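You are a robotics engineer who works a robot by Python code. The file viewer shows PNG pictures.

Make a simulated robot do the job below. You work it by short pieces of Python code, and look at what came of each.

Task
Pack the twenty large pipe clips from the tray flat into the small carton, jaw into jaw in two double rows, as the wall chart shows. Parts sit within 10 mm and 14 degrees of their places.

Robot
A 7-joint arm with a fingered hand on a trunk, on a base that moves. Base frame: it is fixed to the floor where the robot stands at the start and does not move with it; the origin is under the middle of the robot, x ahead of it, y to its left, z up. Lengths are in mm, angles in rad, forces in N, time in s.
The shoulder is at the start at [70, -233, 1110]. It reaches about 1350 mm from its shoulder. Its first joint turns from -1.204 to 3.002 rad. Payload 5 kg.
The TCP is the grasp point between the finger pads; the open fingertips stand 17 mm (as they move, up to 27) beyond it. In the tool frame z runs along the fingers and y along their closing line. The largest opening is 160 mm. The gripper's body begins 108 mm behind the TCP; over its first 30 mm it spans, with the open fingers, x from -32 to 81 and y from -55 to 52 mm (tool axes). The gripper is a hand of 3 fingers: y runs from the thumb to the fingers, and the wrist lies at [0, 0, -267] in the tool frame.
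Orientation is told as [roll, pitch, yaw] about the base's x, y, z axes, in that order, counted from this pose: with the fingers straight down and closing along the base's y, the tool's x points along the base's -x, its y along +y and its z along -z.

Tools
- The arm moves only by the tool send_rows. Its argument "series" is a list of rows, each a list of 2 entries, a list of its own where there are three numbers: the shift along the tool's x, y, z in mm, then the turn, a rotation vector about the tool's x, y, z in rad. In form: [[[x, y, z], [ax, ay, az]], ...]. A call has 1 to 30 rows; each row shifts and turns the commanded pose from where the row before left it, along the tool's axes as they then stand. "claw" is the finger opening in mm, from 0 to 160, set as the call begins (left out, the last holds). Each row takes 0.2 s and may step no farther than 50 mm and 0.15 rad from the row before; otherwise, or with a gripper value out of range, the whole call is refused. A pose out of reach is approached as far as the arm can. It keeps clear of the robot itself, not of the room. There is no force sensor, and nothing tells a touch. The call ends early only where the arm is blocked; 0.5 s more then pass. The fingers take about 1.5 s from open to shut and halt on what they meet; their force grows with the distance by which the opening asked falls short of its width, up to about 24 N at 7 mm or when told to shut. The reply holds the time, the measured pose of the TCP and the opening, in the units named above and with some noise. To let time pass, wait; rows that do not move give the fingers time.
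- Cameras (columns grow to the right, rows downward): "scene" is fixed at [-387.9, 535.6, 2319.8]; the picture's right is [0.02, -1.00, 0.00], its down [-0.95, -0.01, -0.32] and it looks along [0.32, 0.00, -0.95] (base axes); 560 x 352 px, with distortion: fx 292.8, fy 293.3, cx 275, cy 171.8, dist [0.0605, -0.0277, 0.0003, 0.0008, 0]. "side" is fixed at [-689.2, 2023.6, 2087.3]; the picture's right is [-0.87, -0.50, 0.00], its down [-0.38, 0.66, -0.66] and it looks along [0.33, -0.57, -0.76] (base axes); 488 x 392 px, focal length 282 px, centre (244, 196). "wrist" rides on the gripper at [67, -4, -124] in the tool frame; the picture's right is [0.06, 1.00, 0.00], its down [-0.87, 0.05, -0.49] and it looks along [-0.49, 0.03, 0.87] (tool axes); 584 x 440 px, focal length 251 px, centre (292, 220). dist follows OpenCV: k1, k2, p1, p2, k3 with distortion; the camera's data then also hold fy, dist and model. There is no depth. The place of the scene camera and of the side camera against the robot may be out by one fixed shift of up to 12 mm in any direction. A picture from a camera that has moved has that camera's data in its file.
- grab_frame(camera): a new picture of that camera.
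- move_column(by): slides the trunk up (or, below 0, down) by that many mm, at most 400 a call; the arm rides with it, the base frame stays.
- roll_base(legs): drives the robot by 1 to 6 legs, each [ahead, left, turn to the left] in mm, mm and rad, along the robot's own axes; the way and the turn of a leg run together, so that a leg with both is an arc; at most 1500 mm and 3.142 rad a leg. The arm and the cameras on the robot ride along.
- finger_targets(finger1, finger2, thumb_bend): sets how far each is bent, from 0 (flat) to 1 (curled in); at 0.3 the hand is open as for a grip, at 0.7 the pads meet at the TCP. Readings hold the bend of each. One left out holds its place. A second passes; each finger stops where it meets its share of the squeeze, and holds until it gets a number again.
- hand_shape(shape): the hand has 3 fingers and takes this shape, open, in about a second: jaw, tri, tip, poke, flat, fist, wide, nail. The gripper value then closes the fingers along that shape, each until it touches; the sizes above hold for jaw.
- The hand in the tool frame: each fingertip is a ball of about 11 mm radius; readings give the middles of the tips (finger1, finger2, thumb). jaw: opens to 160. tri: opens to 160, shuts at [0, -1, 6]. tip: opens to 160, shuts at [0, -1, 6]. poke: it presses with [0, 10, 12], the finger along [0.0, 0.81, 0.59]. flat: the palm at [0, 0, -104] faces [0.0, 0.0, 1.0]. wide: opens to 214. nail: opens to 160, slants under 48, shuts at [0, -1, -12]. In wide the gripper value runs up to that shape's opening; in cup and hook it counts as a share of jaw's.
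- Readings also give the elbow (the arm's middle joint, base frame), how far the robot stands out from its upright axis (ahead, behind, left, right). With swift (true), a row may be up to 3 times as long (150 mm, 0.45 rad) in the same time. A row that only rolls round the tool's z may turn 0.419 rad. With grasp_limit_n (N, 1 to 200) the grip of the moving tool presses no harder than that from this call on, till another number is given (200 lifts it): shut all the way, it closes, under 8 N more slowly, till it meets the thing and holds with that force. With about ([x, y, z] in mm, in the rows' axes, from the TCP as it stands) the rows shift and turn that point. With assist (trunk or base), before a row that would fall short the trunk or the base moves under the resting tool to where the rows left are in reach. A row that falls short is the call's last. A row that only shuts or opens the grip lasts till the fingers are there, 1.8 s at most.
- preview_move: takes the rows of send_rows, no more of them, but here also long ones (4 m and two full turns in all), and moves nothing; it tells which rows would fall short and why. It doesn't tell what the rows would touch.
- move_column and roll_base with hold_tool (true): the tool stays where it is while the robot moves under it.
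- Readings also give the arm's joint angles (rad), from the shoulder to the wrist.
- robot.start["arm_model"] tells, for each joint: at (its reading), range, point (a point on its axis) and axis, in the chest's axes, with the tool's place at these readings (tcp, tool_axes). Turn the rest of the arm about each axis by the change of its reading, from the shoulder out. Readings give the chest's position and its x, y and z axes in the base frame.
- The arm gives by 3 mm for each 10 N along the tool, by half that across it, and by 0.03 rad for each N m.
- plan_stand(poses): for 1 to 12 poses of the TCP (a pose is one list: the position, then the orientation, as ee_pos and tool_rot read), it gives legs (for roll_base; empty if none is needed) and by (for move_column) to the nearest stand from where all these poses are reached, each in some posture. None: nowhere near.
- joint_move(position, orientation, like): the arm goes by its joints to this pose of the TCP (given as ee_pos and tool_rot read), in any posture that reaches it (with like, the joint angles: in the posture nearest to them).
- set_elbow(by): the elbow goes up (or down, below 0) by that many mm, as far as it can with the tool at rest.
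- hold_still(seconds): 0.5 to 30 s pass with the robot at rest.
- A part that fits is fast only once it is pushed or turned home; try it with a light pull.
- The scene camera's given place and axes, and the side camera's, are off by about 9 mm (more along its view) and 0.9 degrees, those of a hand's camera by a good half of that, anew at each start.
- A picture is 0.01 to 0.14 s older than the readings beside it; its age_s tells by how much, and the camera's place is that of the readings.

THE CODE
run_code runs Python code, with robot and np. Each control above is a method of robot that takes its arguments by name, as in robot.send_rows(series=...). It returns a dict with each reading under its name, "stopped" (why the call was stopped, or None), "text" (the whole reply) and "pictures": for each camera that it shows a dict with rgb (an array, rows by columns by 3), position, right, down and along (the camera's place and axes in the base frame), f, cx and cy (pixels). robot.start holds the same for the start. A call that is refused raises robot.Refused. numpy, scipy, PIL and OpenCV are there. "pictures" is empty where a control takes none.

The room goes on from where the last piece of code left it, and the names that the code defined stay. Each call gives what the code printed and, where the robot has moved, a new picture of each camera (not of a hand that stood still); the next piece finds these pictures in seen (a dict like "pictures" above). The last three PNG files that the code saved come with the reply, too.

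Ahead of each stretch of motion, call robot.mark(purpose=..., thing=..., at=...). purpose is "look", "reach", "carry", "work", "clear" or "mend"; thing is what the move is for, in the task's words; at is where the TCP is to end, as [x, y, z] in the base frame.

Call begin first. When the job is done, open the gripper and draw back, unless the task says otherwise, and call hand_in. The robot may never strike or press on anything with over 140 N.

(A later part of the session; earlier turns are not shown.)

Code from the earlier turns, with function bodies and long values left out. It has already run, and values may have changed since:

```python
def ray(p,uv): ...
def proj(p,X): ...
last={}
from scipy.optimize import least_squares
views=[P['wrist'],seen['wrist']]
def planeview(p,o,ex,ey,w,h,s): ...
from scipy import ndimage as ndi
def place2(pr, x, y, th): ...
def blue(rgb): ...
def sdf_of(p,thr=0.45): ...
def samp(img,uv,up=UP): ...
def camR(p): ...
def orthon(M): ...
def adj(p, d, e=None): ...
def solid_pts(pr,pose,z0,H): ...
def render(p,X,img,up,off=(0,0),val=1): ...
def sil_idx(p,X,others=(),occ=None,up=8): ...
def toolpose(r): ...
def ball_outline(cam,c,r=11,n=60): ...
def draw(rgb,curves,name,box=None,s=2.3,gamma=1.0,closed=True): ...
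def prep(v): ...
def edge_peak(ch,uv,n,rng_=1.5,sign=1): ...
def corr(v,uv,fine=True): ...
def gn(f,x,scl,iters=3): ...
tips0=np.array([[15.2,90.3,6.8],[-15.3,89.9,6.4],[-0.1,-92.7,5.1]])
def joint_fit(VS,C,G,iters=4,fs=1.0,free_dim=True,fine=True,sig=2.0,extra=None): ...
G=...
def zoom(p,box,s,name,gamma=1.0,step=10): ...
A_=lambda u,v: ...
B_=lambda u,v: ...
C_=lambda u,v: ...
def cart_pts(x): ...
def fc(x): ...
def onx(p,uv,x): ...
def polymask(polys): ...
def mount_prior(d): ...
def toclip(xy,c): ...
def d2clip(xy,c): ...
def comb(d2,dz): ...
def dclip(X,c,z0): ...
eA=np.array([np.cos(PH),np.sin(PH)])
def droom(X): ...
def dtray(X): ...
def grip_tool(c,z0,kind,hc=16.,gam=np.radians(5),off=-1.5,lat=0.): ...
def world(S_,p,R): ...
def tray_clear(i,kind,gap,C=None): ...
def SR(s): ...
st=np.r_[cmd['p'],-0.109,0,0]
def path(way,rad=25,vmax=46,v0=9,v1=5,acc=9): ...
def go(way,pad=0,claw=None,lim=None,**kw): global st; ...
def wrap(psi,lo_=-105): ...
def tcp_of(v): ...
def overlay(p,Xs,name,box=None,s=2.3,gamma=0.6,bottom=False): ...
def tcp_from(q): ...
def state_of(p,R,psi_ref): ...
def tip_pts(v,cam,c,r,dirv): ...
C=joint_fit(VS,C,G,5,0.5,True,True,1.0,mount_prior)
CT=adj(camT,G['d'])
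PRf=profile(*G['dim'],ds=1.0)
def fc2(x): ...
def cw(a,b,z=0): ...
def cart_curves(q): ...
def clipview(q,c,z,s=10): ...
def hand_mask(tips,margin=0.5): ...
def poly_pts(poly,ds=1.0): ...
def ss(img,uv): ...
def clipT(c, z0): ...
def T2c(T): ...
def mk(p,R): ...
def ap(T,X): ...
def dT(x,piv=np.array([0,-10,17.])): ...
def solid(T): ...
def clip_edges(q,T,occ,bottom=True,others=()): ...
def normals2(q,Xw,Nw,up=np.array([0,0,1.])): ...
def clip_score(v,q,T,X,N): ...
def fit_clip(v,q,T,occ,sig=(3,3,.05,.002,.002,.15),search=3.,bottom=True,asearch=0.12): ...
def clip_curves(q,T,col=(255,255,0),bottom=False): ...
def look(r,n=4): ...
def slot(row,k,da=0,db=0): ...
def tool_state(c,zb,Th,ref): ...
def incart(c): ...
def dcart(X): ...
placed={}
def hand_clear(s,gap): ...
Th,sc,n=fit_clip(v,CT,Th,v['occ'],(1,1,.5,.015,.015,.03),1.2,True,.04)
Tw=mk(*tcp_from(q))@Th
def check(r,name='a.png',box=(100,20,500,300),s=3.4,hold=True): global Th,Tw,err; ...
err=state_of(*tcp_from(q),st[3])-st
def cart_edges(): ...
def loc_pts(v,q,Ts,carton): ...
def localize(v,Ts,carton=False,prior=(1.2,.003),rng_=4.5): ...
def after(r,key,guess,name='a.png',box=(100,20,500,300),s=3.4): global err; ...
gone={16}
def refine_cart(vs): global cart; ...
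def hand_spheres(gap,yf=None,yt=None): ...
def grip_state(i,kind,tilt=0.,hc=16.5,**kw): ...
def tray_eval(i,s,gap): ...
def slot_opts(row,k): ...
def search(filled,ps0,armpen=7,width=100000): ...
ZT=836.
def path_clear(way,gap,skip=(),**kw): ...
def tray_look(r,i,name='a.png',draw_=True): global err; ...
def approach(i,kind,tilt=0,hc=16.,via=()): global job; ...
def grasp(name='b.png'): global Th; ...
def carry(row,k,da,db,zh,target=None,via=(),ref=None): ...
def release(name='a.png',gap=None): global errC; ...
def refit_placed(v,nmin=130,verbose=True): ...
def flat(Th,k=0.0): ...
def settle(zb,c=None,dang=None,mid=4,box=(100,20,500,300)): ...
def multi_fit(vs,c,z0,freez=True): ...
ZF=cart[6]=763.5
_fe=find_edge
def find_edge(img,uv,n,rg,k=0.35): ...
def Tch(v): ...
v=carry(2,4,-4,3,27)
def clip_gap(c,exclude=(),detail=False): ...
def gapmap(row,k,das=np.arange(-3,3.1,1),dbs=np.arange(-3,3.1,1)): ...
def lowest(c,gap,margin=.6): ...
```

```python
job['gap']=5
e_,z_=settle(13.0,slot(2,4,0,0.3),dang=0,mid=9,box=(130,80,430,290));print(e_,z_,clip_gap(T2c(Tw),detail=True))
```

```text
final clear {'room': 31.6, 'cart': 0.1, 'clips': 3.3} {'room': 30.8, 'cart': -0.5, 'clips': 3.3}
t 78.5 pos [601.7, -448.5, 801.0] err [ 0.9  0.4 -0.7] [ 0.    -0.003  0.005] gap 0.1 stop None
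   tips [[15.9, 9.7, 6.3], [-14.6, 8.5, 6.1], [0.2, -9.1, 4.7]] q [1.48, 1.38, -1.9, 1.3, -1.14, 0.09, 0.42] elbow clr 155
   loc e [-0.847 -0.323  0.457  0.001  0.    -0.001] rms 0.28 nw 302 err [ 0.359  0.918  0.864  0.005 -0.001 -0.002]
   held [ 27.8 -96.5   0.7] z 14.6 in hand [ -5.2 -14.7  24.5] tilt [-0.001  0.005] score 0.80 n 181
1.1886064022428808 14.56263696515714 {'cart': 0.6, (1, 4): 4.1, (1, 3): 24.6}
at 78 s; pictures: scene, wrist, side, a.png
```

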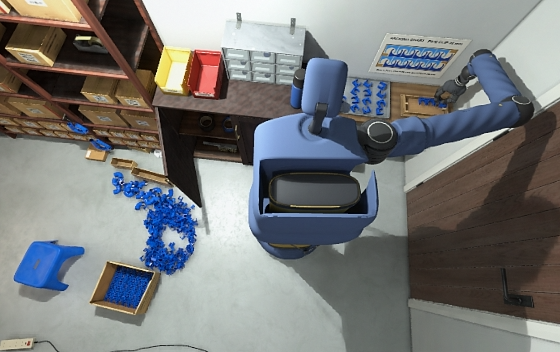

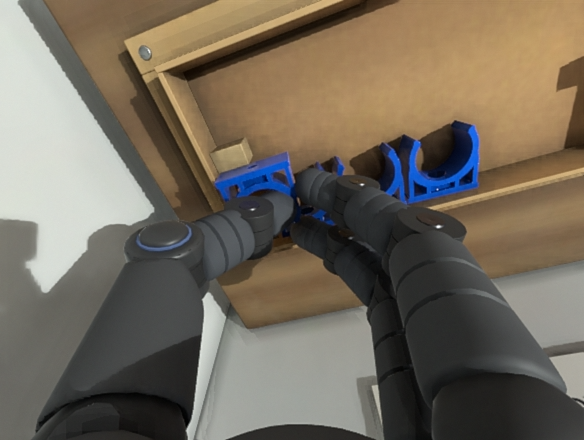

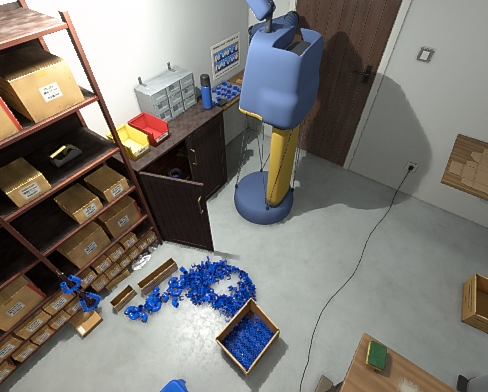

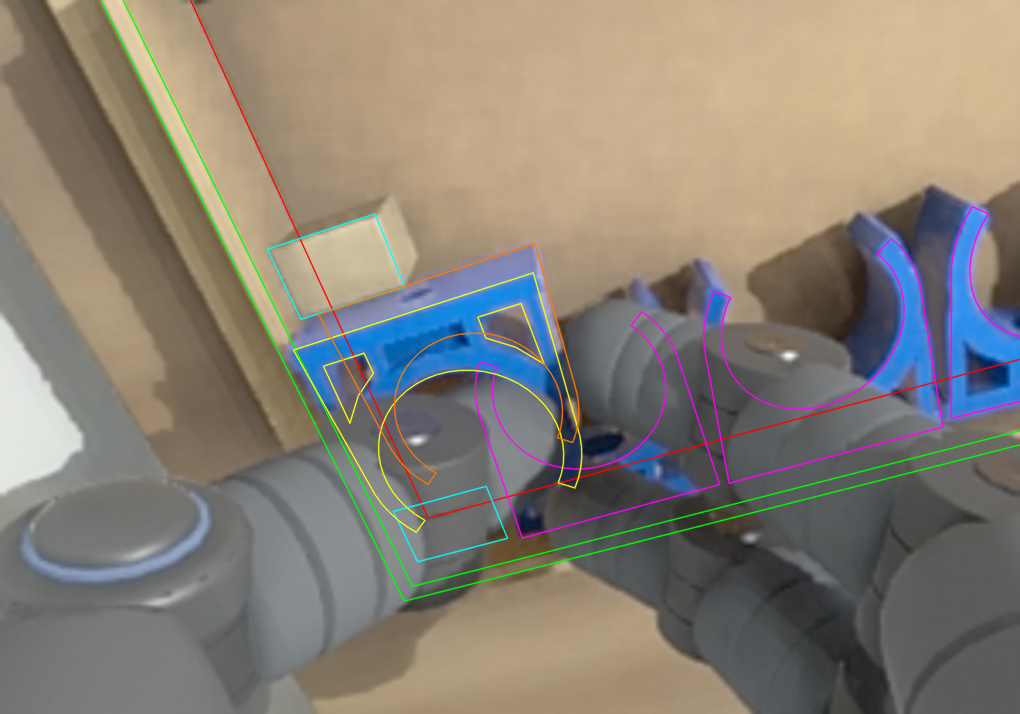

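```python
v=release();refit_placed(v)
```

```text
t 79.8 pos [601.4, -448.7, 800.8] err [ 0.6  0.2 -0.9] [-0.002 -0.002  0.003] gap 4.5 stop None
   tips [[15.2, 12.2, 6.7], [-15.2, 12.0, 4.9], [0.0, -13.9, 5.0]] q [1.48, 1.38, -1.9, 1.3, -1.15, 0.09, 0.42] elbow clr 155
   free fit: z 1.7 tilt [-0.004 -0.01 ] score 0.73
   placed (2, 4) [ 28.5 -98.3  -0.2] score 0.72 n 240
   refit (1, 2) [27.4 10.4 -1.9] score 0.83 n 253
   refit (2, 4) [ 28.5 -98.3  -0.1] score 0.75 n 197
at 80 s; pictures: scene, wrist, side, a.png
```

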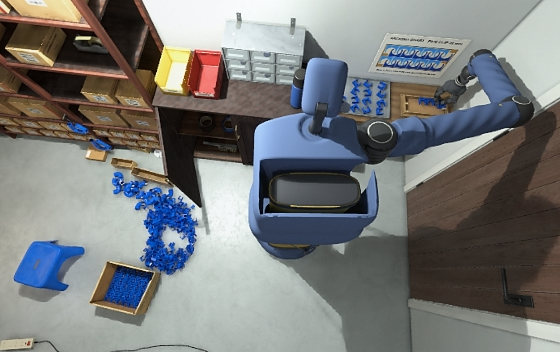

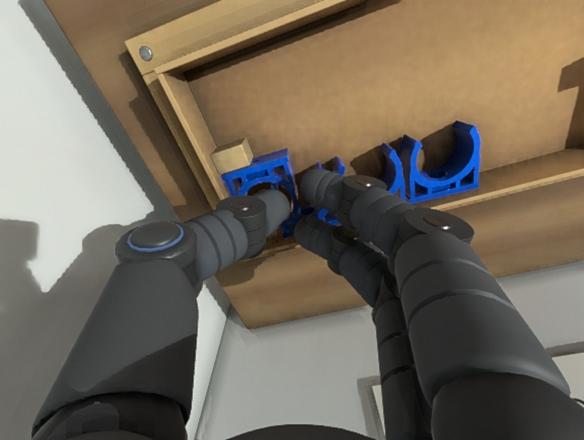

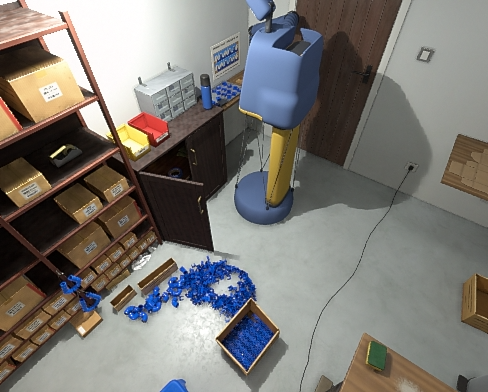

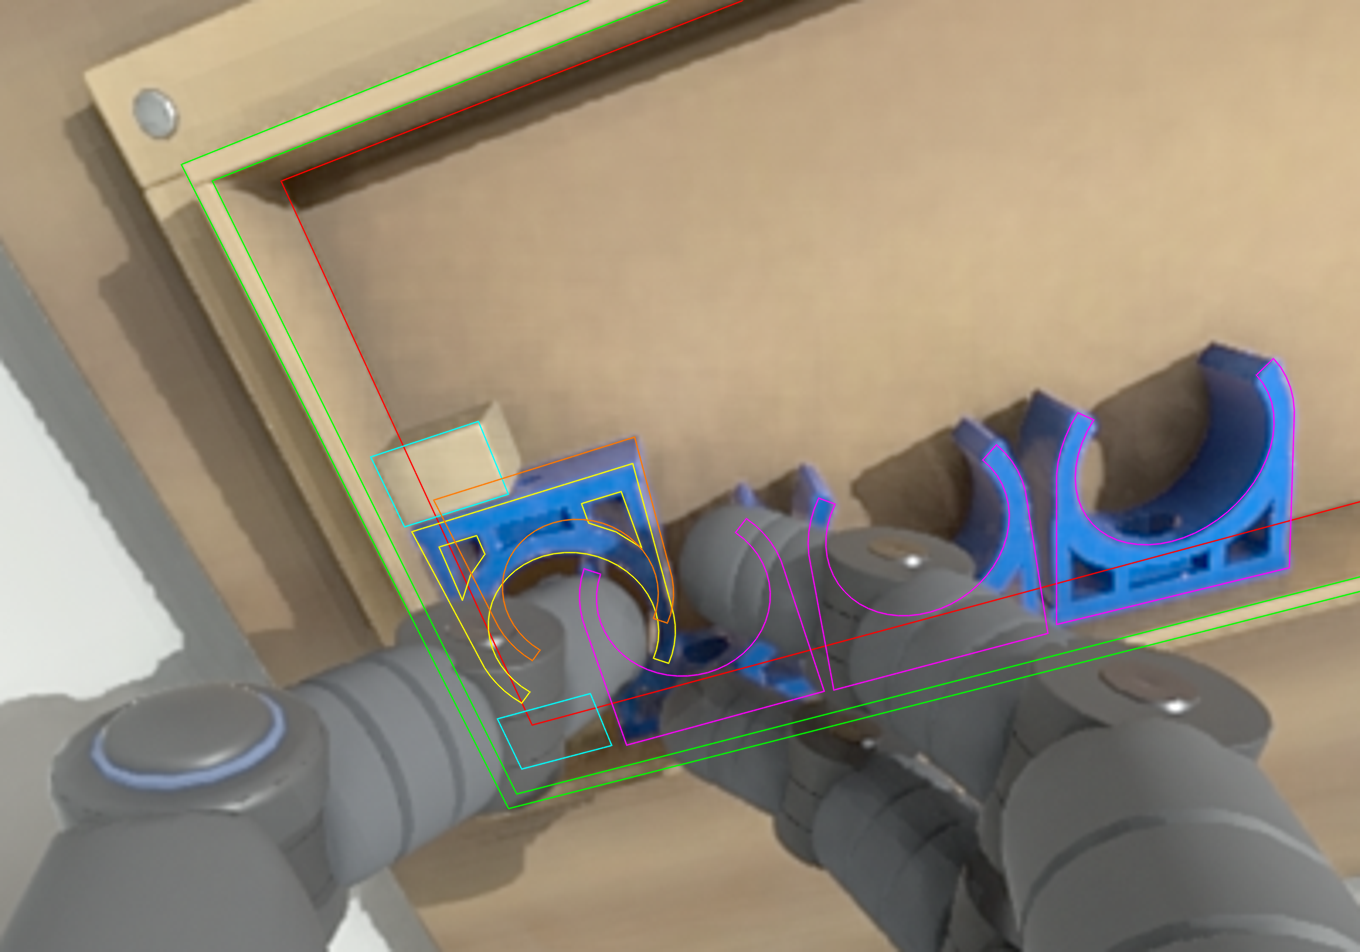

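```python
def approach(i,kind,tilt=0,hc=16.,via=(),defer=False,gap=None):
    global job
    job=dict(i=i,kind=kind,tilt=tilt,hc=hc,gap=gap or (10 if kind else 18))
    g=grip_state(i,kind,tilt,hc,gam=np.radians(8));hov=g+[0,0,21-(hc-16),0,0,0]
    if tilt: hov[:2]-=eA*4;hov[2]+=tilt*.3
    top=hov.copy();top[2]=ZT+6
    if tilt: top[:2]-=eA*14
    up=st.copy();up[2]=ZT
    way=[up]+list(via)+[top,hov];cl,n=path_clear(way,job['gap'],(i,));print('path',cl,n,'goal',g.round(2))
    assert cl['room']>4 and cl['clip']>2,cl
    robot.mark(purpose='reach',thing='pipe clip',at=g[:3].tolist())
    ch=abs(last['finger_gap']-job['gap'])>3;job['defer']=ch and defer
    r=go(way,claw=job['gap'] if ch and not defer else None)
    v,q,T,sc=tray_look(r,i)
    if sc>.3: C[i]=T2c(T)
    for j in range(20):
        if j not in gone and j!=i and np.linalg.norm(C[j,:2]-C[i,:2])<130:
            T,sc,n=fit_clip(v,q,clipT(C[j],G['z0']),v['occ'],(1.5,1.5,.05,.002,.002,.04),1.8,True,.04);d=T2c(T)-C[j];d[2]=(d[2]+np.pi)%(2*np.pi)-np.pi
            if n>170 and sc>.35:
                C[j]+=d*.6
                if np.linalg.norm(d[:2])>.9 or abs(d[2])>.03: print('   neighbour',j,d.round(2),n)
def grasp(name='b.png'):
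    global Th
    i=job['i'];g=grip_state(i,job['kind'],job['tilt'],job['hc'],gam=np.radians(8));print('clear',[round(float(x),1) if not isinstance(x,dict) else {j:round(float(d),1) for j,d in x.items() if d<5 and j not in gone} for x in tray_eval(i,g,job['gap'])])
    s=g-err*[1,1,1,1,0,0];way=[s]
    if job['tilt']: way=[s+[0,0,14,0,0,0],s]
    go(way,v0=3 if job.get('defer') else 6,v1=3.5,acc=6,claw=job['gap'] if job.get('defer') else None)
    r=go([],pad=1,claw=0,lim=8)
    v=look(r);q=localize(v,[clipT(C[j],G['z0']) for j in range(20) if j not in gone and j!=i],False,(1.2,.003)) if len(gone)<15 else adj(v,G['d'])
    T,sc,n=fit_clip(v,q,clipT(C[i],G['z0']),v['occ'],(3,3,.3,.004,.004,.12),4.2,True,.2)
    Th=np.linalg.inv(mk(*tcp_from(q)))@T;gone.add(i)
    print('   in hand',Th[:3,3].round(1),'ang %.1f'%np.degrees(np.arctan2(Th[1,1],Th[0,1])),'tilt',Th[:2,2].round(3),'score %.2f n %d'%(sc,n),'moved',(T2c(T)[:2]-C[i,:2]).round(1))
    draw(v['rgb'],clip_curves(CT,Th,bottom=True),name,(200,130,370,290),4,0.5)
approach(19,0,0,18.3)
```

```text
path {'room': 27.7, 'cart': 4.5, 'clip': 21.4} 14 goal [550.61 -82.48 786.98  -0.01   0.     0.  ]
t 83.1 pos [550.8, -82.4, 805.4] err [ 0.2  0.1 -0.3] [ 0.002 -0.003  0.002] gap 17.6 stop None
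   tips [[14.3, 20.4, 7.3], [-14.7, 20.9, 6.3], [0.1, -21.3, 5.2]] q [1.43, 1.3, -1.86, 2.03, -1.2, -0.22, 0.71] elbow clr 170
   loc e [ 1.239 -0.145 -0.922 -0.001  0.001  0.001] rms 0.36 nw 526 err [ 0.036 -1.009 -0.975  0.004 -0.001  0.001] | clip 19 moved [0.1 0.2] 1.0 score 0.46 n 259
at 83 s; pictures: scene, wrist, side, a.png
```

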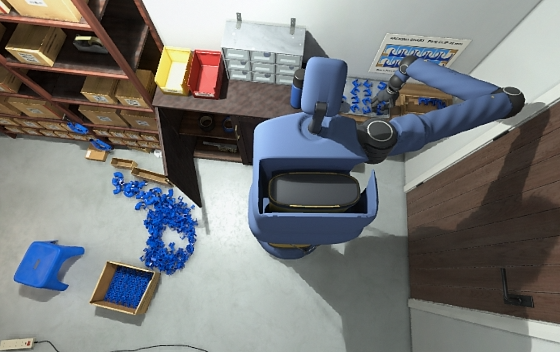

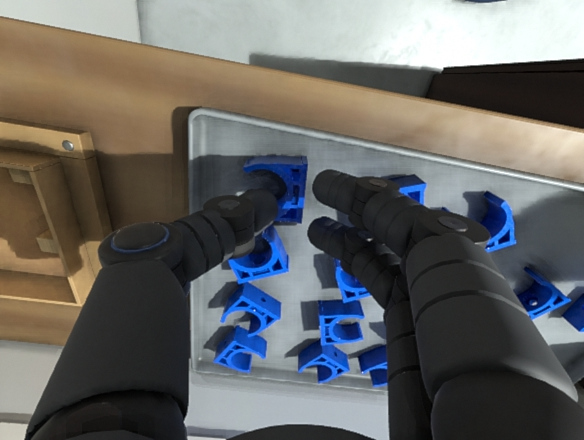

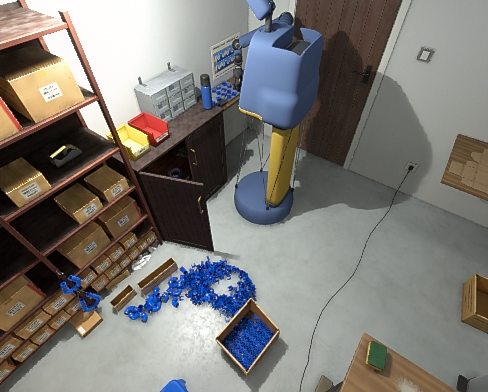

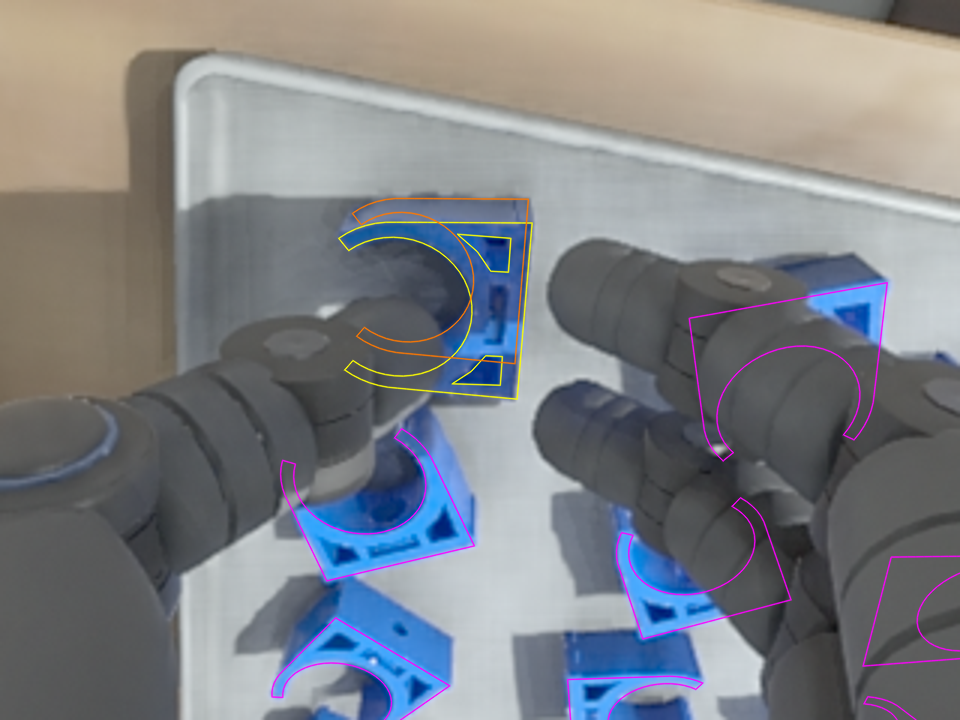

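```python
grasp()
v=carry(2,3,-4,1.5,22);refit_placed(v)
gapmap(2,3);print(lowest(slot(2,3),9),lowest(slot(2,3),15))
```

```text
clear [180.2, 7.6, {}]
t 84.1 pos [549.9, -81.6, 787.9] err [-0.5 -0.3 -0.1] [ 0.002 -0.001 -0.001] gap 17.6 stop None
   tips [[14.3, 20.4, 7.3], [-14.7, 20.9, 6.3], [0.1, -21.3, 5.2]] q [1.4, 1.28, -1.87, 2.01, -1.17, -0.24, 0.69] elbow clr 173
t 85.3 pos [549.8, -81.7, 788.2] err [-0.6 -0.4  0.2] [0.003 0.    0.008] gap 7.0 stop None
   tips [[14.9, 12.7, 5.7], [-14.9, 15.2, 5.1], [0.2, -14.8, 5.9]] q [1.4, 1.29, -1.87, 2.01, -1.17, -0.24, 0.68] elbow clr 172
   in hand [ -1.8 -21.5  24.7] ang -94.3 tilt [0.001 0.002] score 0.31 n 195 moved [1.9 0.2]
path {'room': 40.5, 'cart': 28.4, 'clip': 15.7} 16 hover [ 579.57 -417.71  809.62    1.38   -0.      0.  ] {'room': np.float64(40.9), 'cart': np.float64(28.8), 'clips': np.float64(12.8)}
t 89.0 pos [580.7, -417.8, 809.8] err [ 1.1 -0.1  0.2] [ 0.002  0.002 -0.001] gap 7.5 stop None
   tips [[15.0, 13.7, 7.1], [-15.3, 13.6, 5.9], [0.2, -14.8, 5.9]] q [1.47, 1.42, -1.87, 1.42, -1.17, 0.04, -1.38] elbow clr 144
   loc e [ 1.561  1.423  0.319 -0.002  0.001  0.002] rms 0.32 nw 638 err [ 1.243 -2.624  0.046  0.    -0.001  0.001]
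   held [ 26.8 -56.8  -2.5] z 22.2 in hand [ -0.5 -22.1  24. ] tilt [-0.026 -0.   ] score 0.67 n 195
   refit (1, 4) [ 28.2 -75.8  -1.1] score 0.68 n 229
   refit (1, 2) [27.6  9.8 -0.5] score 0.82 n 161
   refit (2, 4) [ 28.7 -98.    0.5] score 0.84 n 257
      db [-3. -2. -1.  0.  1.  2.  3.]
da -3.0  [0.  1.1 2.1 3.1 3.2 2.5 1.7]
da -2.0  [-0.   1.1  2.1  3.1  2.5  1.8  1.1]
da -1.0  [-0.   1.1  2.1  2.6  2.1  1.2  0.4]
da  0.0  [-0.   1.1  1.9  1.8  1.2  0.7 -0.3]
da  1.0  [-0.   0.5  1.1  0.9  0.4 -0.3 -0.9]
da  2.0  [-0.9 -0.4  0.2 -0.2 -0.6 -1.1 -1.7]
da  3.0  [-1.8 -1.3 -0.8 -1.  -1.5 -1.9 -2.5]
10.800000000000002 11.050000000000002
at 89 s; pictures: scene, wrist, side, b.png, a.png
```

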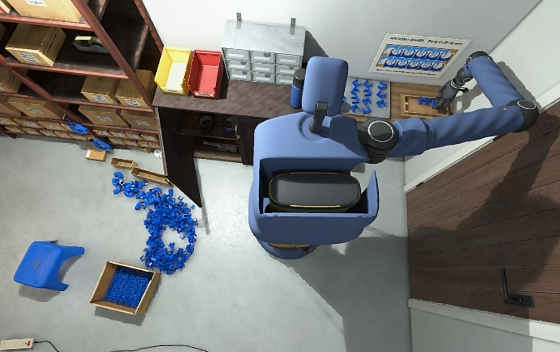

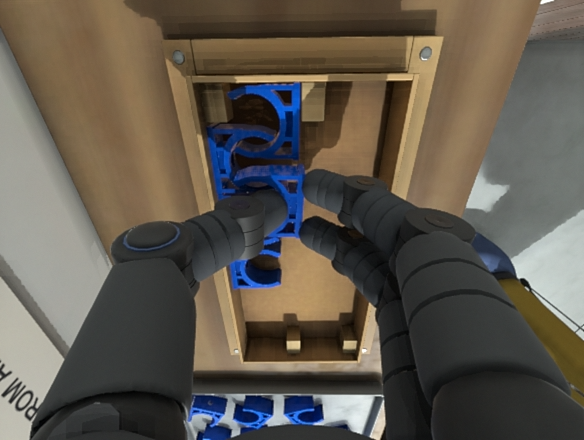

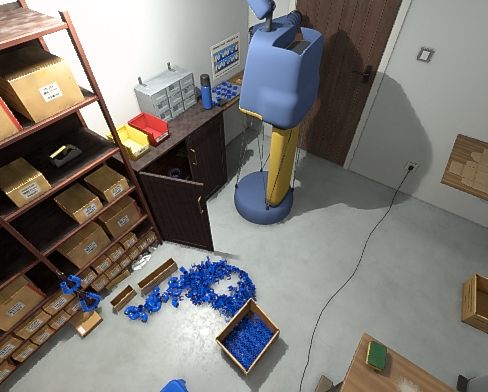

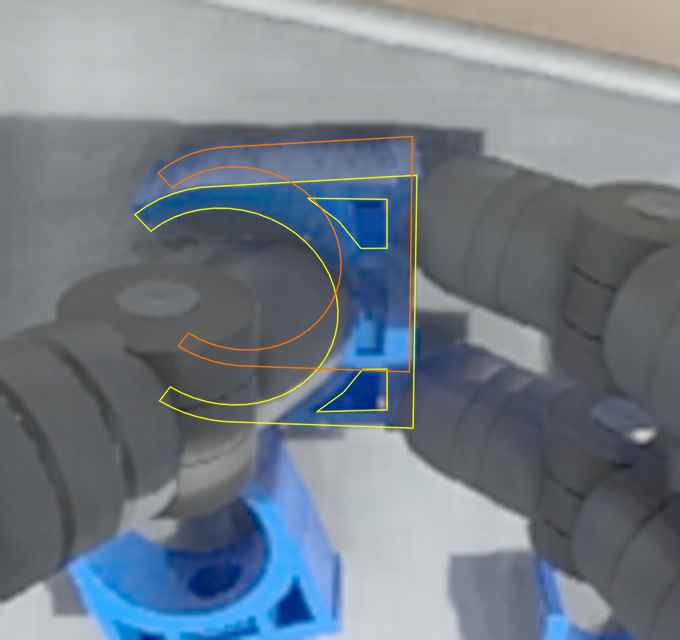

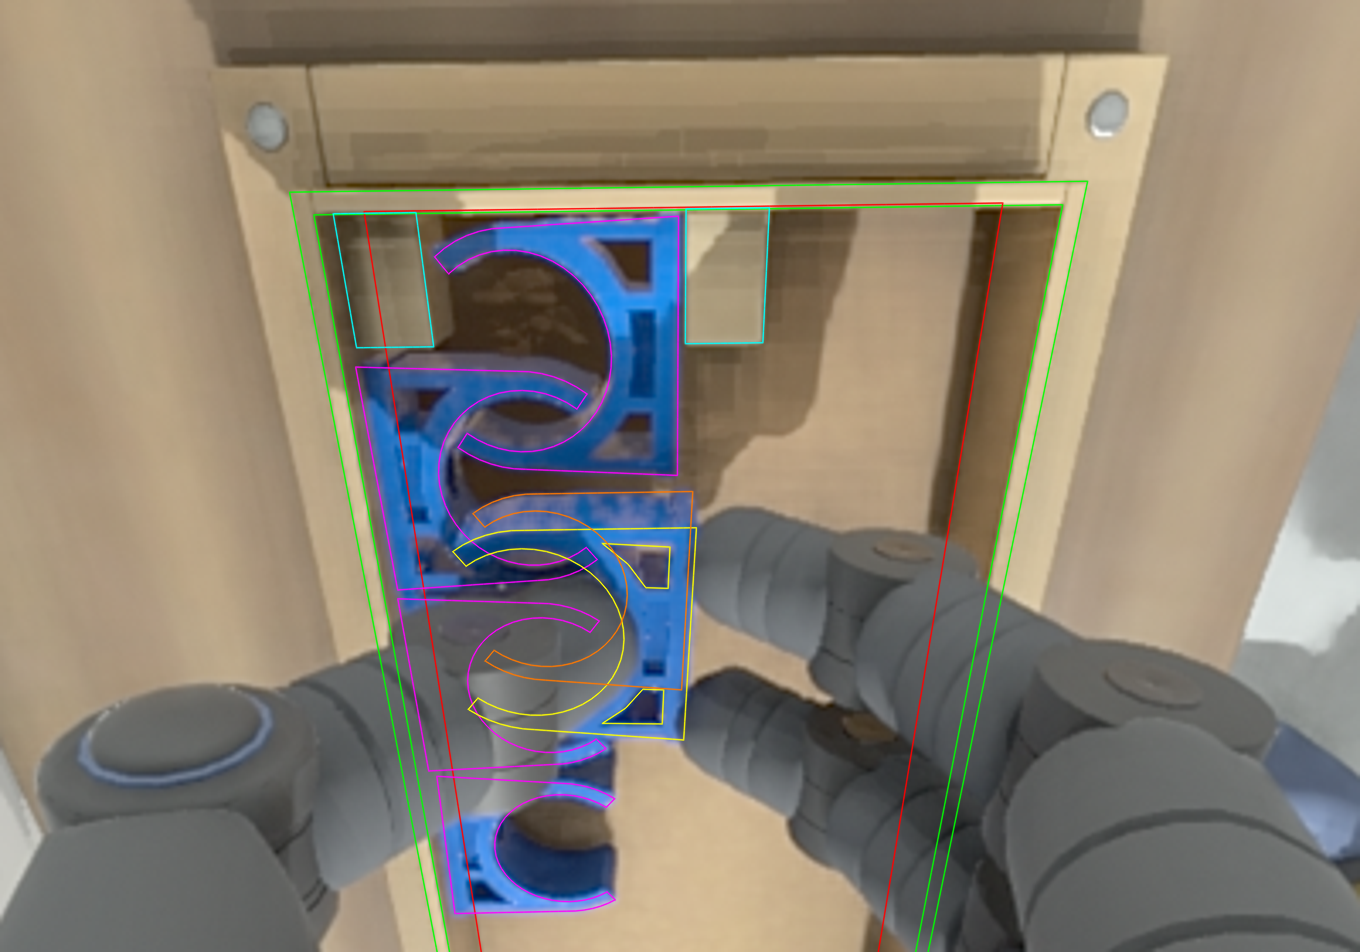

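```python
def rehand(v,big=True):
    global Th,Tw
    Th,sc,n=fit_clip(v,CT,flat(Th,.5),v['occ'],(1.5,1.5,.5,.015,.015,.06),1.8,True,.08)
    Tw=mk(*tcp_from(v['q']))@Th;print('   held',incart(T2c(Tw)),'z %.1f'%(Tw[2,3]-ZF),'in hand',Th[:3,3].round(1),'ang %.1f'%np.degrees(np.arctan2(Th[1,1],Th[0,1])),'tilt',Th[:2,2].round(3),'score %.2f'%sc)
def insert(c,zb,cin=None,box=(130,60,450,300),dang=0):
    job['c']=c.copy();T0=flat(Th,.3);cin=c if cin is None else cin;rot=np.array([0,0,np.radians(dang)])
    f=lambda c,z:tool_state(c+rot,ZF+z,T0,job['ref'])
    s=f(c,zb);print('   final clear',{k:float(x) for k,x in hand_clear(s,1 if job['kind'] else 8).items()},{k:float(x) for k,x in hand_clear(s,job['gap']).items()},clip_gap(cin,detail=True),clip_gap(c,detail=True))
    E=err*[1,1,1,1,0,0];z0=min(Tw[2,3]-ZF,21.5)
    way=[f(cin,z0)-E]+([f(cin,zb+1)-E] if cin is not c else [])+[s-E]
    r=go(way,v0=3,v1=2.5,acc=3,rad=3);v=check(r,box=box,s=4)
    d=T2c(Tw)-c;print('   gaps',clip_gap(T2c(Tw),detail=True));return np.linalg.norm(d[:2]),Tw[2,3]-ZF-zb
rehand(views[-1])
job['gap']=14
e_,z_=insert(slot(2,3,0.5,-0.7),10.3,slot(2,3,-2,0));print(e_,z_)
if e_<1.5 and z_<2.5: v=release('b.png');refit_placed(v)
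```

```text
held [ 26.9 -57.1  -2.5] z 22.8 in hand [ -0.2 -22.1  23.4] ang -92.1 tilt [-0.029  0.002] score 0.67
   final clear {'room': 38.3, 'cart': 17.9, 'clips': -0.4} {'room': 38.3, 'cart': 15.7, 'clips': -0.6} {'cart': 17.0, (1, 4): 3.4, (1, 3): 4.1, (1, 2): 25.4, (2, 4): 3.1} {'cart': 14.5, (1, 4): 1.6, (1, 3): 1.7, (1, 2): 25.9, (2, 4): 2.4}
t 90.4 pos [583.9, -415.8, 799.9] err [1.8 1.3 2.7] [ 0.003 -0.007  0.004] gap 8.4 stop None
   tips [[15.0, 13.7, 7.1], [-14.9, 14.5, 6.4], [0.7, -13.8, 3.9]] q [1.45, 1.41, -1.88, 1.4, -1.14, 0.06, -1.43] elbow clr 145
   loc e [ 1.42   0.904  0.372 -0.001  0.     0.001] rms 0.30 nw 667 err [ 2.246 -1.885  3.131  0.004  0.    -0.006]
   held [ 29.9 -53.7   0.3] z 13.8 in hand [ -0.6 -21.6  23.1] tilt [-0.021  0.009] score 0.67 n 189
   gaps {'cart': 13.9, (1, 4): 0.6, (1, 3): 1.7, (1, 2): 24.9, (2, 4): 3.3}
1.1072538944682866 3.5072292410300854
at 91 s; pictures: scene, wrist, side, a.png
```

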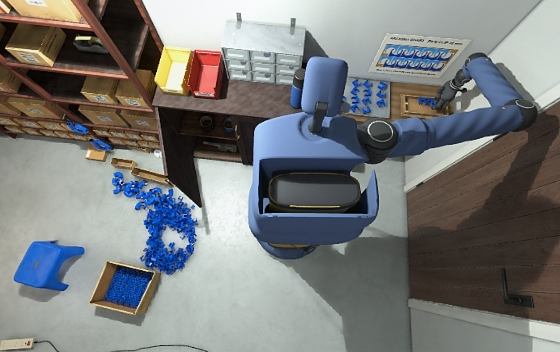

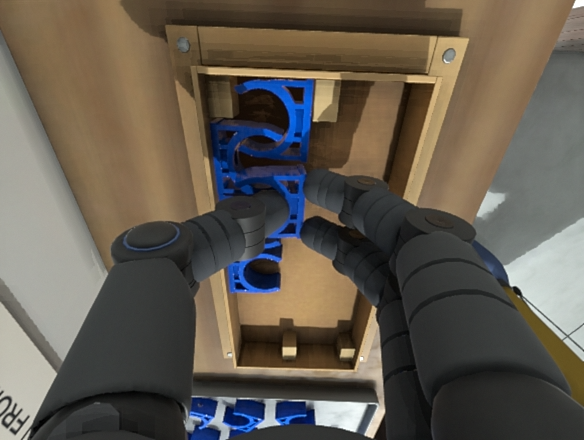

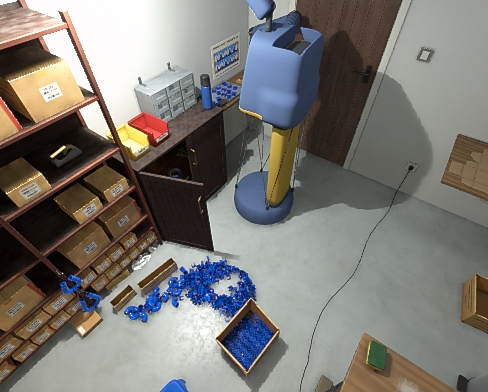

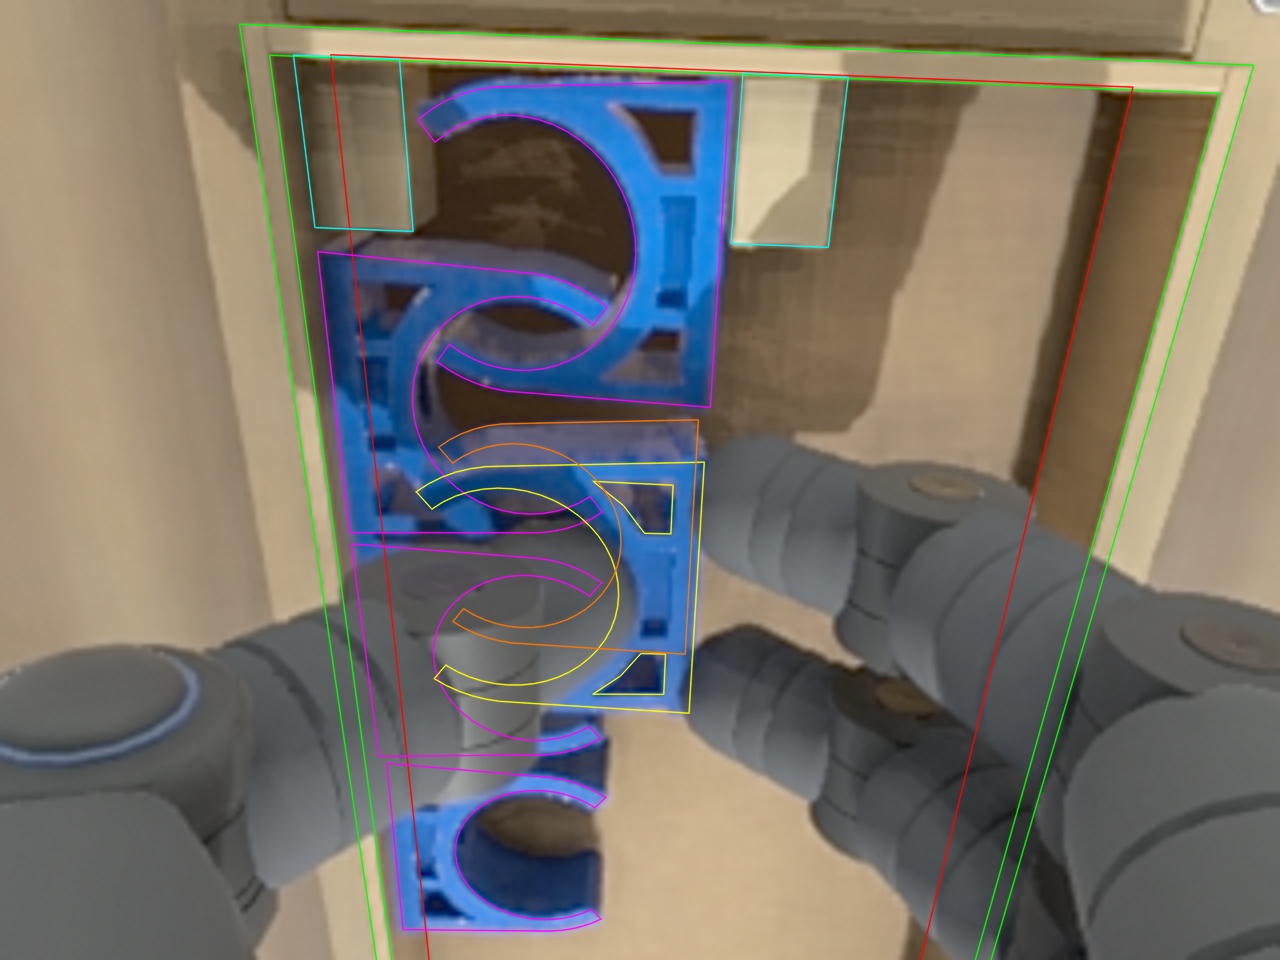

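```python
v=release();refit_placed(v)
```

```text
t 91.4 pos [584.0, -416.9, 799.3] err [1.9 0.2 2.1] [ 0.003 -0.007  0.004] gap 12.3 stop None
   tips [[15.5, 16.5, 6.8], [-14.9, 17.8, 7.7], [-0.2, -15.0, 3.8]] q [1.45, 1.41, -1.88, 1.4, -1.14, 0.06, -1.43] elbow clr 145
   free fit: z -0.1 tilt [-0.004  0.034] score 0.22
   placed (2, 3) [ 27.2 -55.2   0.8] score 0.21 n 219
   refit (1, 4) [ 28.4 -75.9  -0.9] score 0.68 n 235
   refit (1, 2) [27.6  9.8  0.5] score 0.81 n 169
   refit (2, 4) [ 29.  -98.4  -1.1] score 0.86 n 257
at 91 s; pictures: scene, wrist, side, a.png
```

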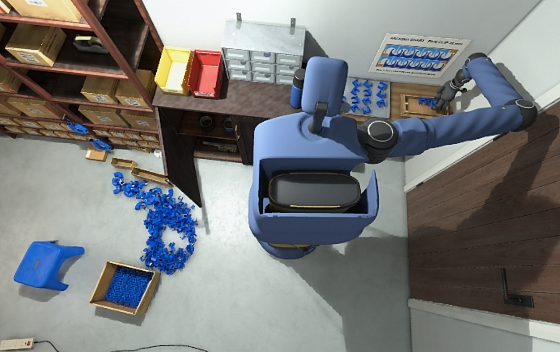

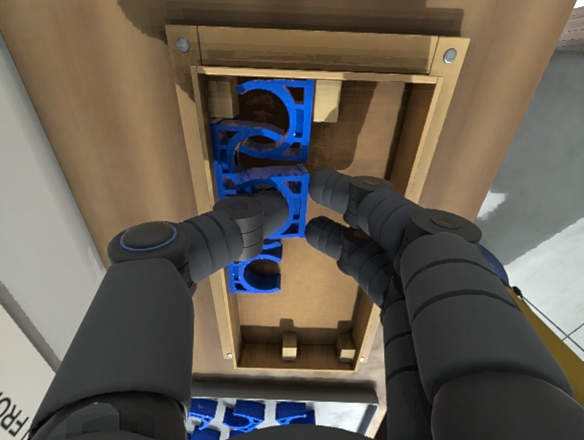

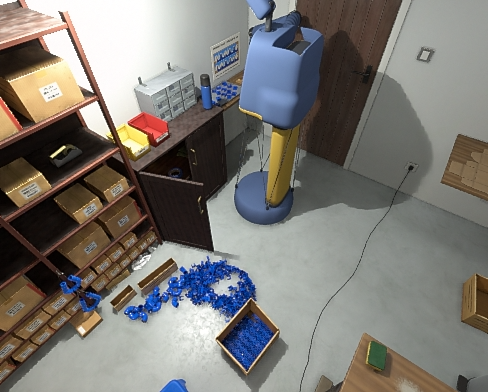

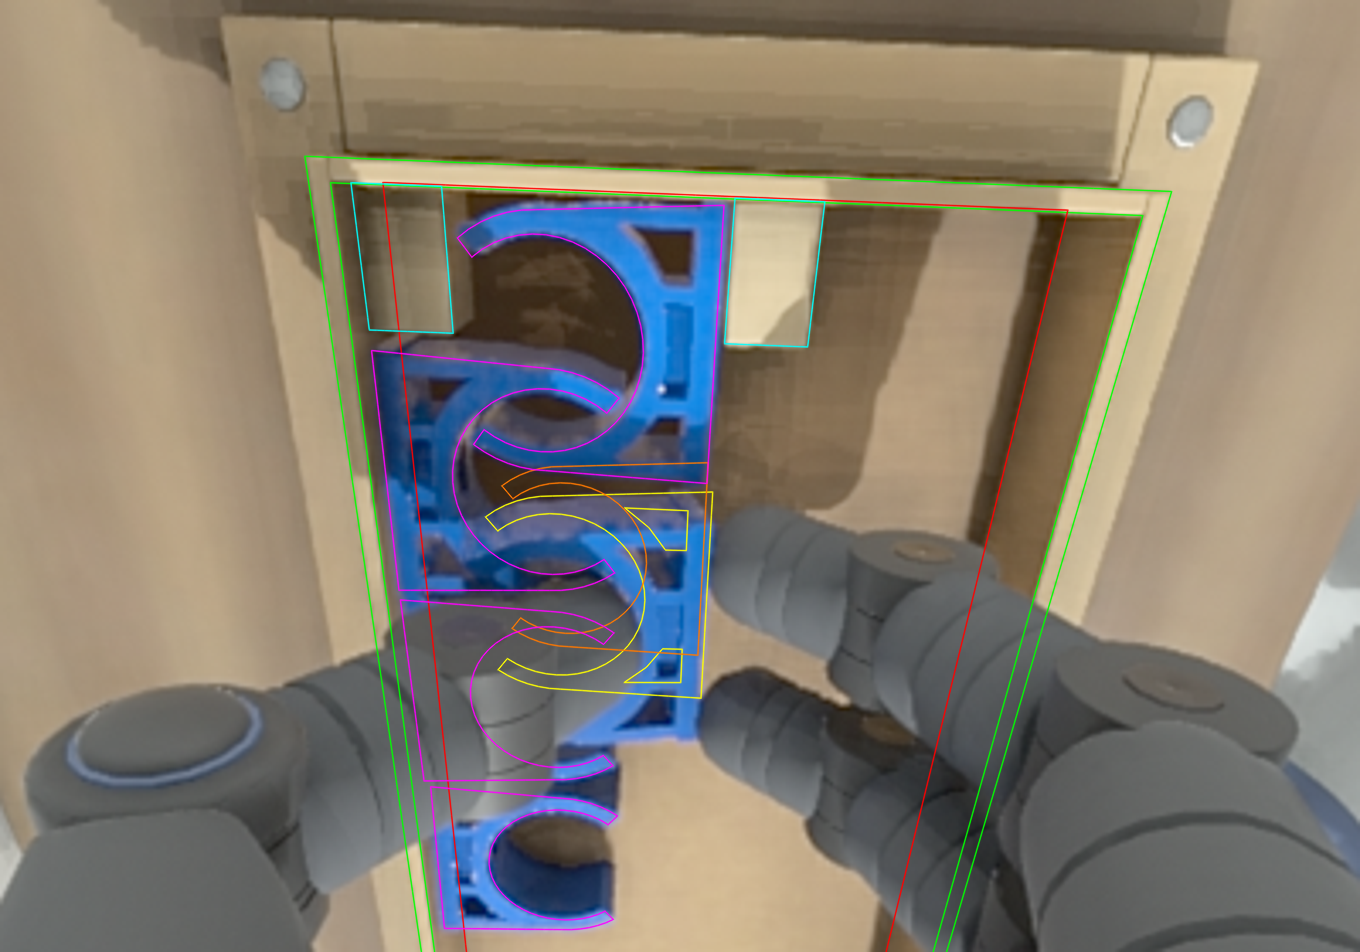

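```python
del placed[(2,3)]
r=go([st+[0,0,1.5,0,0,0]],pad=2,claw=19);job['gap']=19
v=after(r,(2,3),slot(2,3,0,-.3));refit_placed(v)
```

```text
t 92.2 pos [583.9, -415.7, 799.7] err [1.8 1.4 1. ] [ 0.003 -0.005  0.004] gap 19.8 stop None
   tips [[15.5, 20.4, 6.6], [-15.1, 20.2, 7.1], [0.1, -21.6, 4.5]] q [1.45, 1.41, -1.88, 1.4, -1.14, 0.06, -1.43] elbow clr 145
   free fit: z 0.5 tilt [ 0.    -0.003] score 0.66
   placed (2, 3) [ 27.4 -53.1   1. ] score 0.66 n 270
   refit (1, 4) [ 28.4 -76.   -0.7] score 0.76 n 225
   refit (1, 2) [27.6  9.8 -1.2] score 0.84 n 195
   refit (2, 4) [ 28.2 -97.9   0.2] score 0.79 n 257
   refit (2, 3) [ 27.4 -53.1   1. ] score 0.87 n 221
at 93 s; pictures: scene, wrist, side, a.png
```

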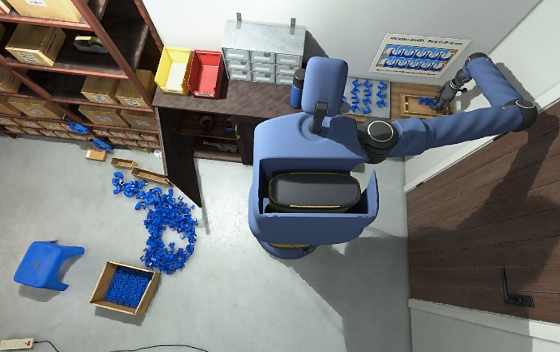

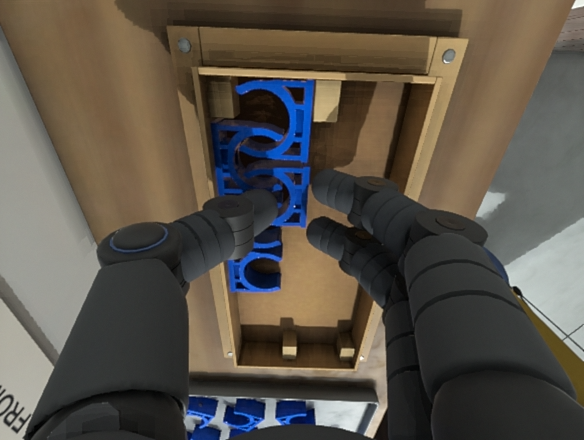

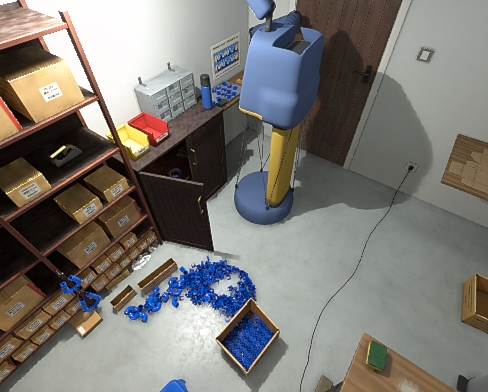

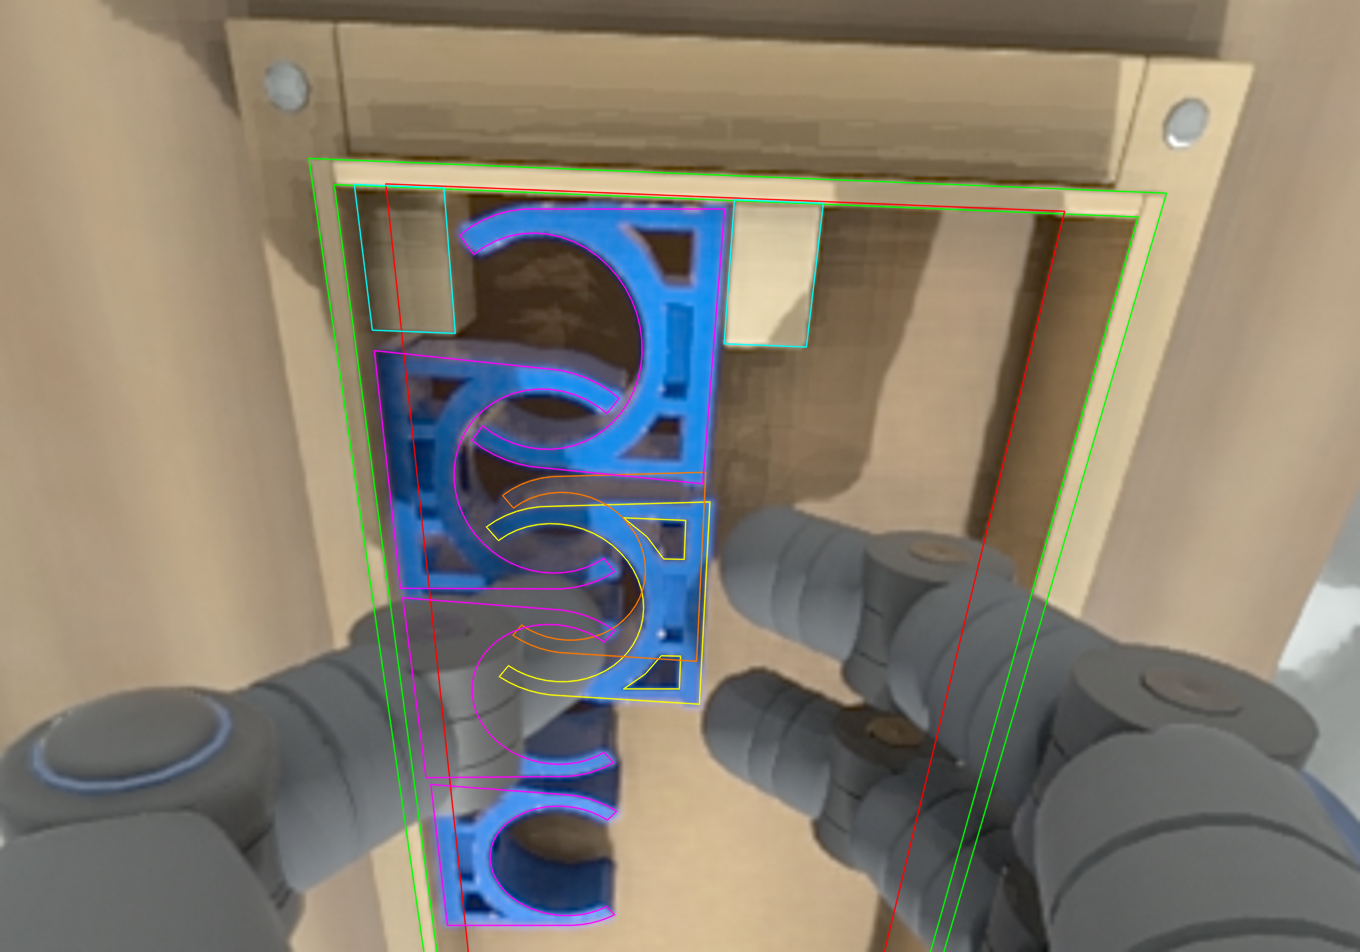

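```python
approach(13,-1,0,16)
```

```text
path {'room': 40.7, 'cart': 22.5, 'clip': 18.4} 20 goal [619.14 -43.37 784.68   3.44   0.     0.  ]
t 97.4 pos [618.1, -42.6, 805.3] err [-1.   0.8 -0.4] [-0.002  0.     0.005] gap 9.8 stop None
   tips [[15.3, 16.0, 6.0], [-15.7, 14.0, 5.7], [-0.2, -17.6, 5.4]] q [1.56, 1.14, -1.99, 1.94, -1.17, -0.16, -2.67] elbow clr 214
   loc e [ 0.521  2.991 -0.559  0.    -0.003  0.001] rms 0.39 nw 478 err [ 3.291  0.712 -0.828  0.006 -0.    -0.003] | clip 13 moved [0.3 0.1] -0.2 score 0.64 n 269
at 97 s; pictures: scene, wrist, side, a.png
```

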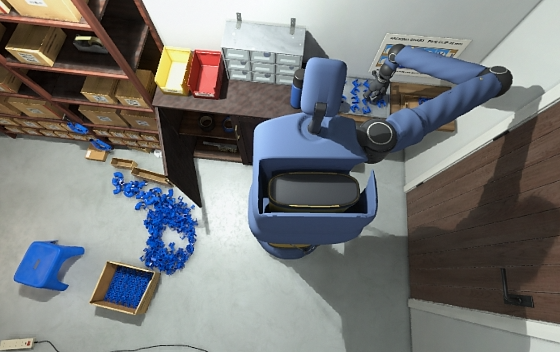

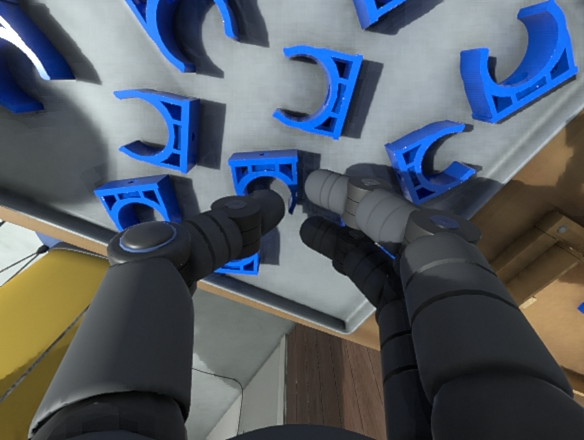

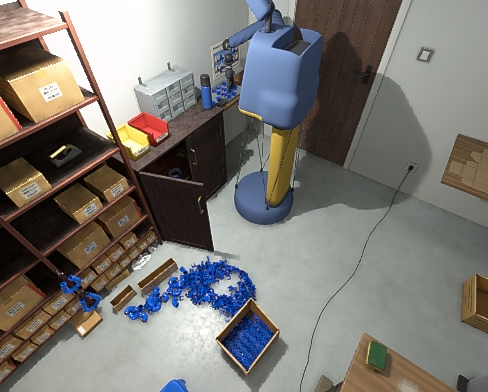

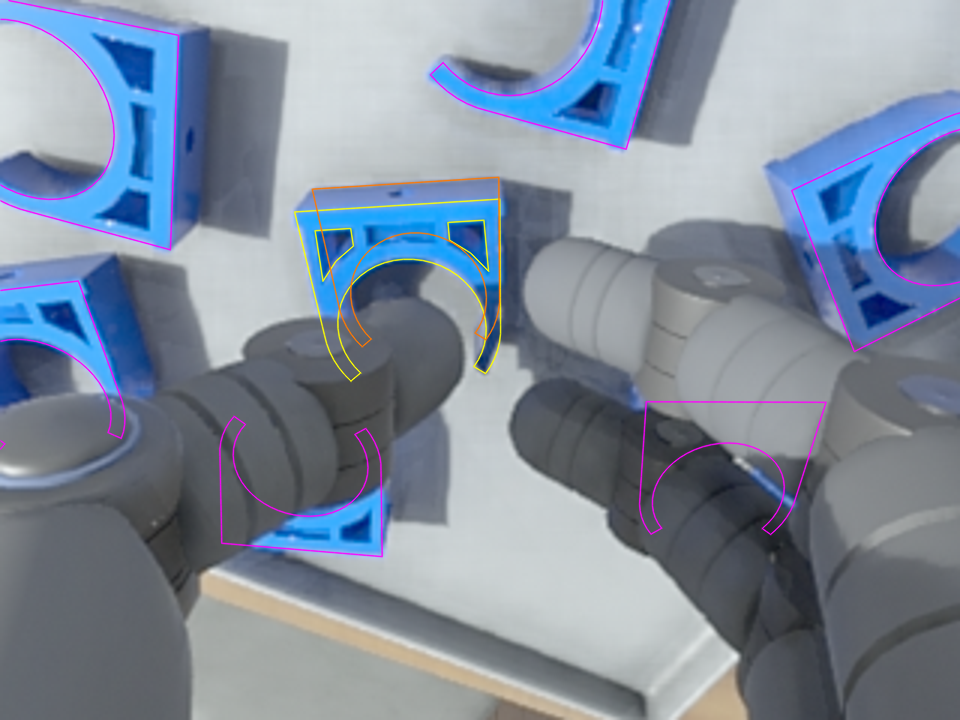

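```python
# yaw-dependent part of (vision - reading)
A_m=[];b_m=[]
for v in views[10:]:
    if 'q' in v and 'r' in v:
        p_,R_=tcp_from(v['q']);d=p_-v['r']['ee_pos'];inc=v['position'][1]<-230 or v['r']['ee_pos'][1]<-230
        for k in(0,1): A_m.append(np.r_[R_[k,:2],np.eye(2)[k]*inc,np.eye(2)[k]*(not inc)]);b_m.append(d[k])
x,res,_,_=np.linalg.lstsq(np.array(A_m),np.array(b_m),rcond=None);print('tool-frame offset, carton bias, tray bias',x.round(2),np.sqrt(res/len(b_m)))
# fingertip outlines
obsT=[]
def collect(v,tips,dirs):
    g=ndi.spline_filter(np.log(np.asarray(v['rgb'],np.float32).mean(2)+10),3)
    for k,(a0,a1) in dirs.items():
        r_=11.3 if k==2 else 9.8;o=ball_outline(CT,tips[k],r_,120)[:-1];cc=proj(CT,tips[k])[0];n=o-cc;n/=np.linalg.norm(n,axis=1)[:,None]
        an=np.degrees(np.arctan2(n[:,1],n[:,0]))%360;ok=((an-a0)%360)<((a1-a0)%360)
        t,w=_fe(-g,o[ok],n[ok],4.5,.5);s=w>.7
        if s.sum()>5: obsT.append((k,np.array(tips[k],float),t[s],id(v)))
for v in views[1:4]: collect(v,tips0,{0:(150,275),1:(160,275),2:(270,20)})
for v in views[10:]:
    if 'r' in v: collect(v,v['r']['fingertips'],{0:(150,275),1:(150,265),2:(270,10)})
def ft(x,dx=None):
    cam=dict(CT);cam['position']=x[:3];out=[]
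    for k,c,t,_ in obsT:
        d=ray(cam,t);w=c-x[:3];dist=np.linalg.norm(w-d*(d@w)[:,None],axis=1)-x[3+(k==2)]
        out.append(dist/np.sqrt(len(t))*(3 if abs(c[1])>60 else 1))
    return np.concatenate(out)
s=least_squares(ft,[66.5,-5,-124,10,11.5],loss='soft_l1',f_scale=.15);print(len(obsT),s.x.round(2),CT['position'])
```

```text
tool-frame offset, carton bias, tray bias [ 1.91  0.16  1.3  -0.83  1.92 -0.82] [0.66879166]
65 [  68.09   -5.04 -125.52   10.39   12.3 ] [  66.46078674   -4.84996628 -124.20594402]
at 97 s; pictures: none, as the robot has not moved
```

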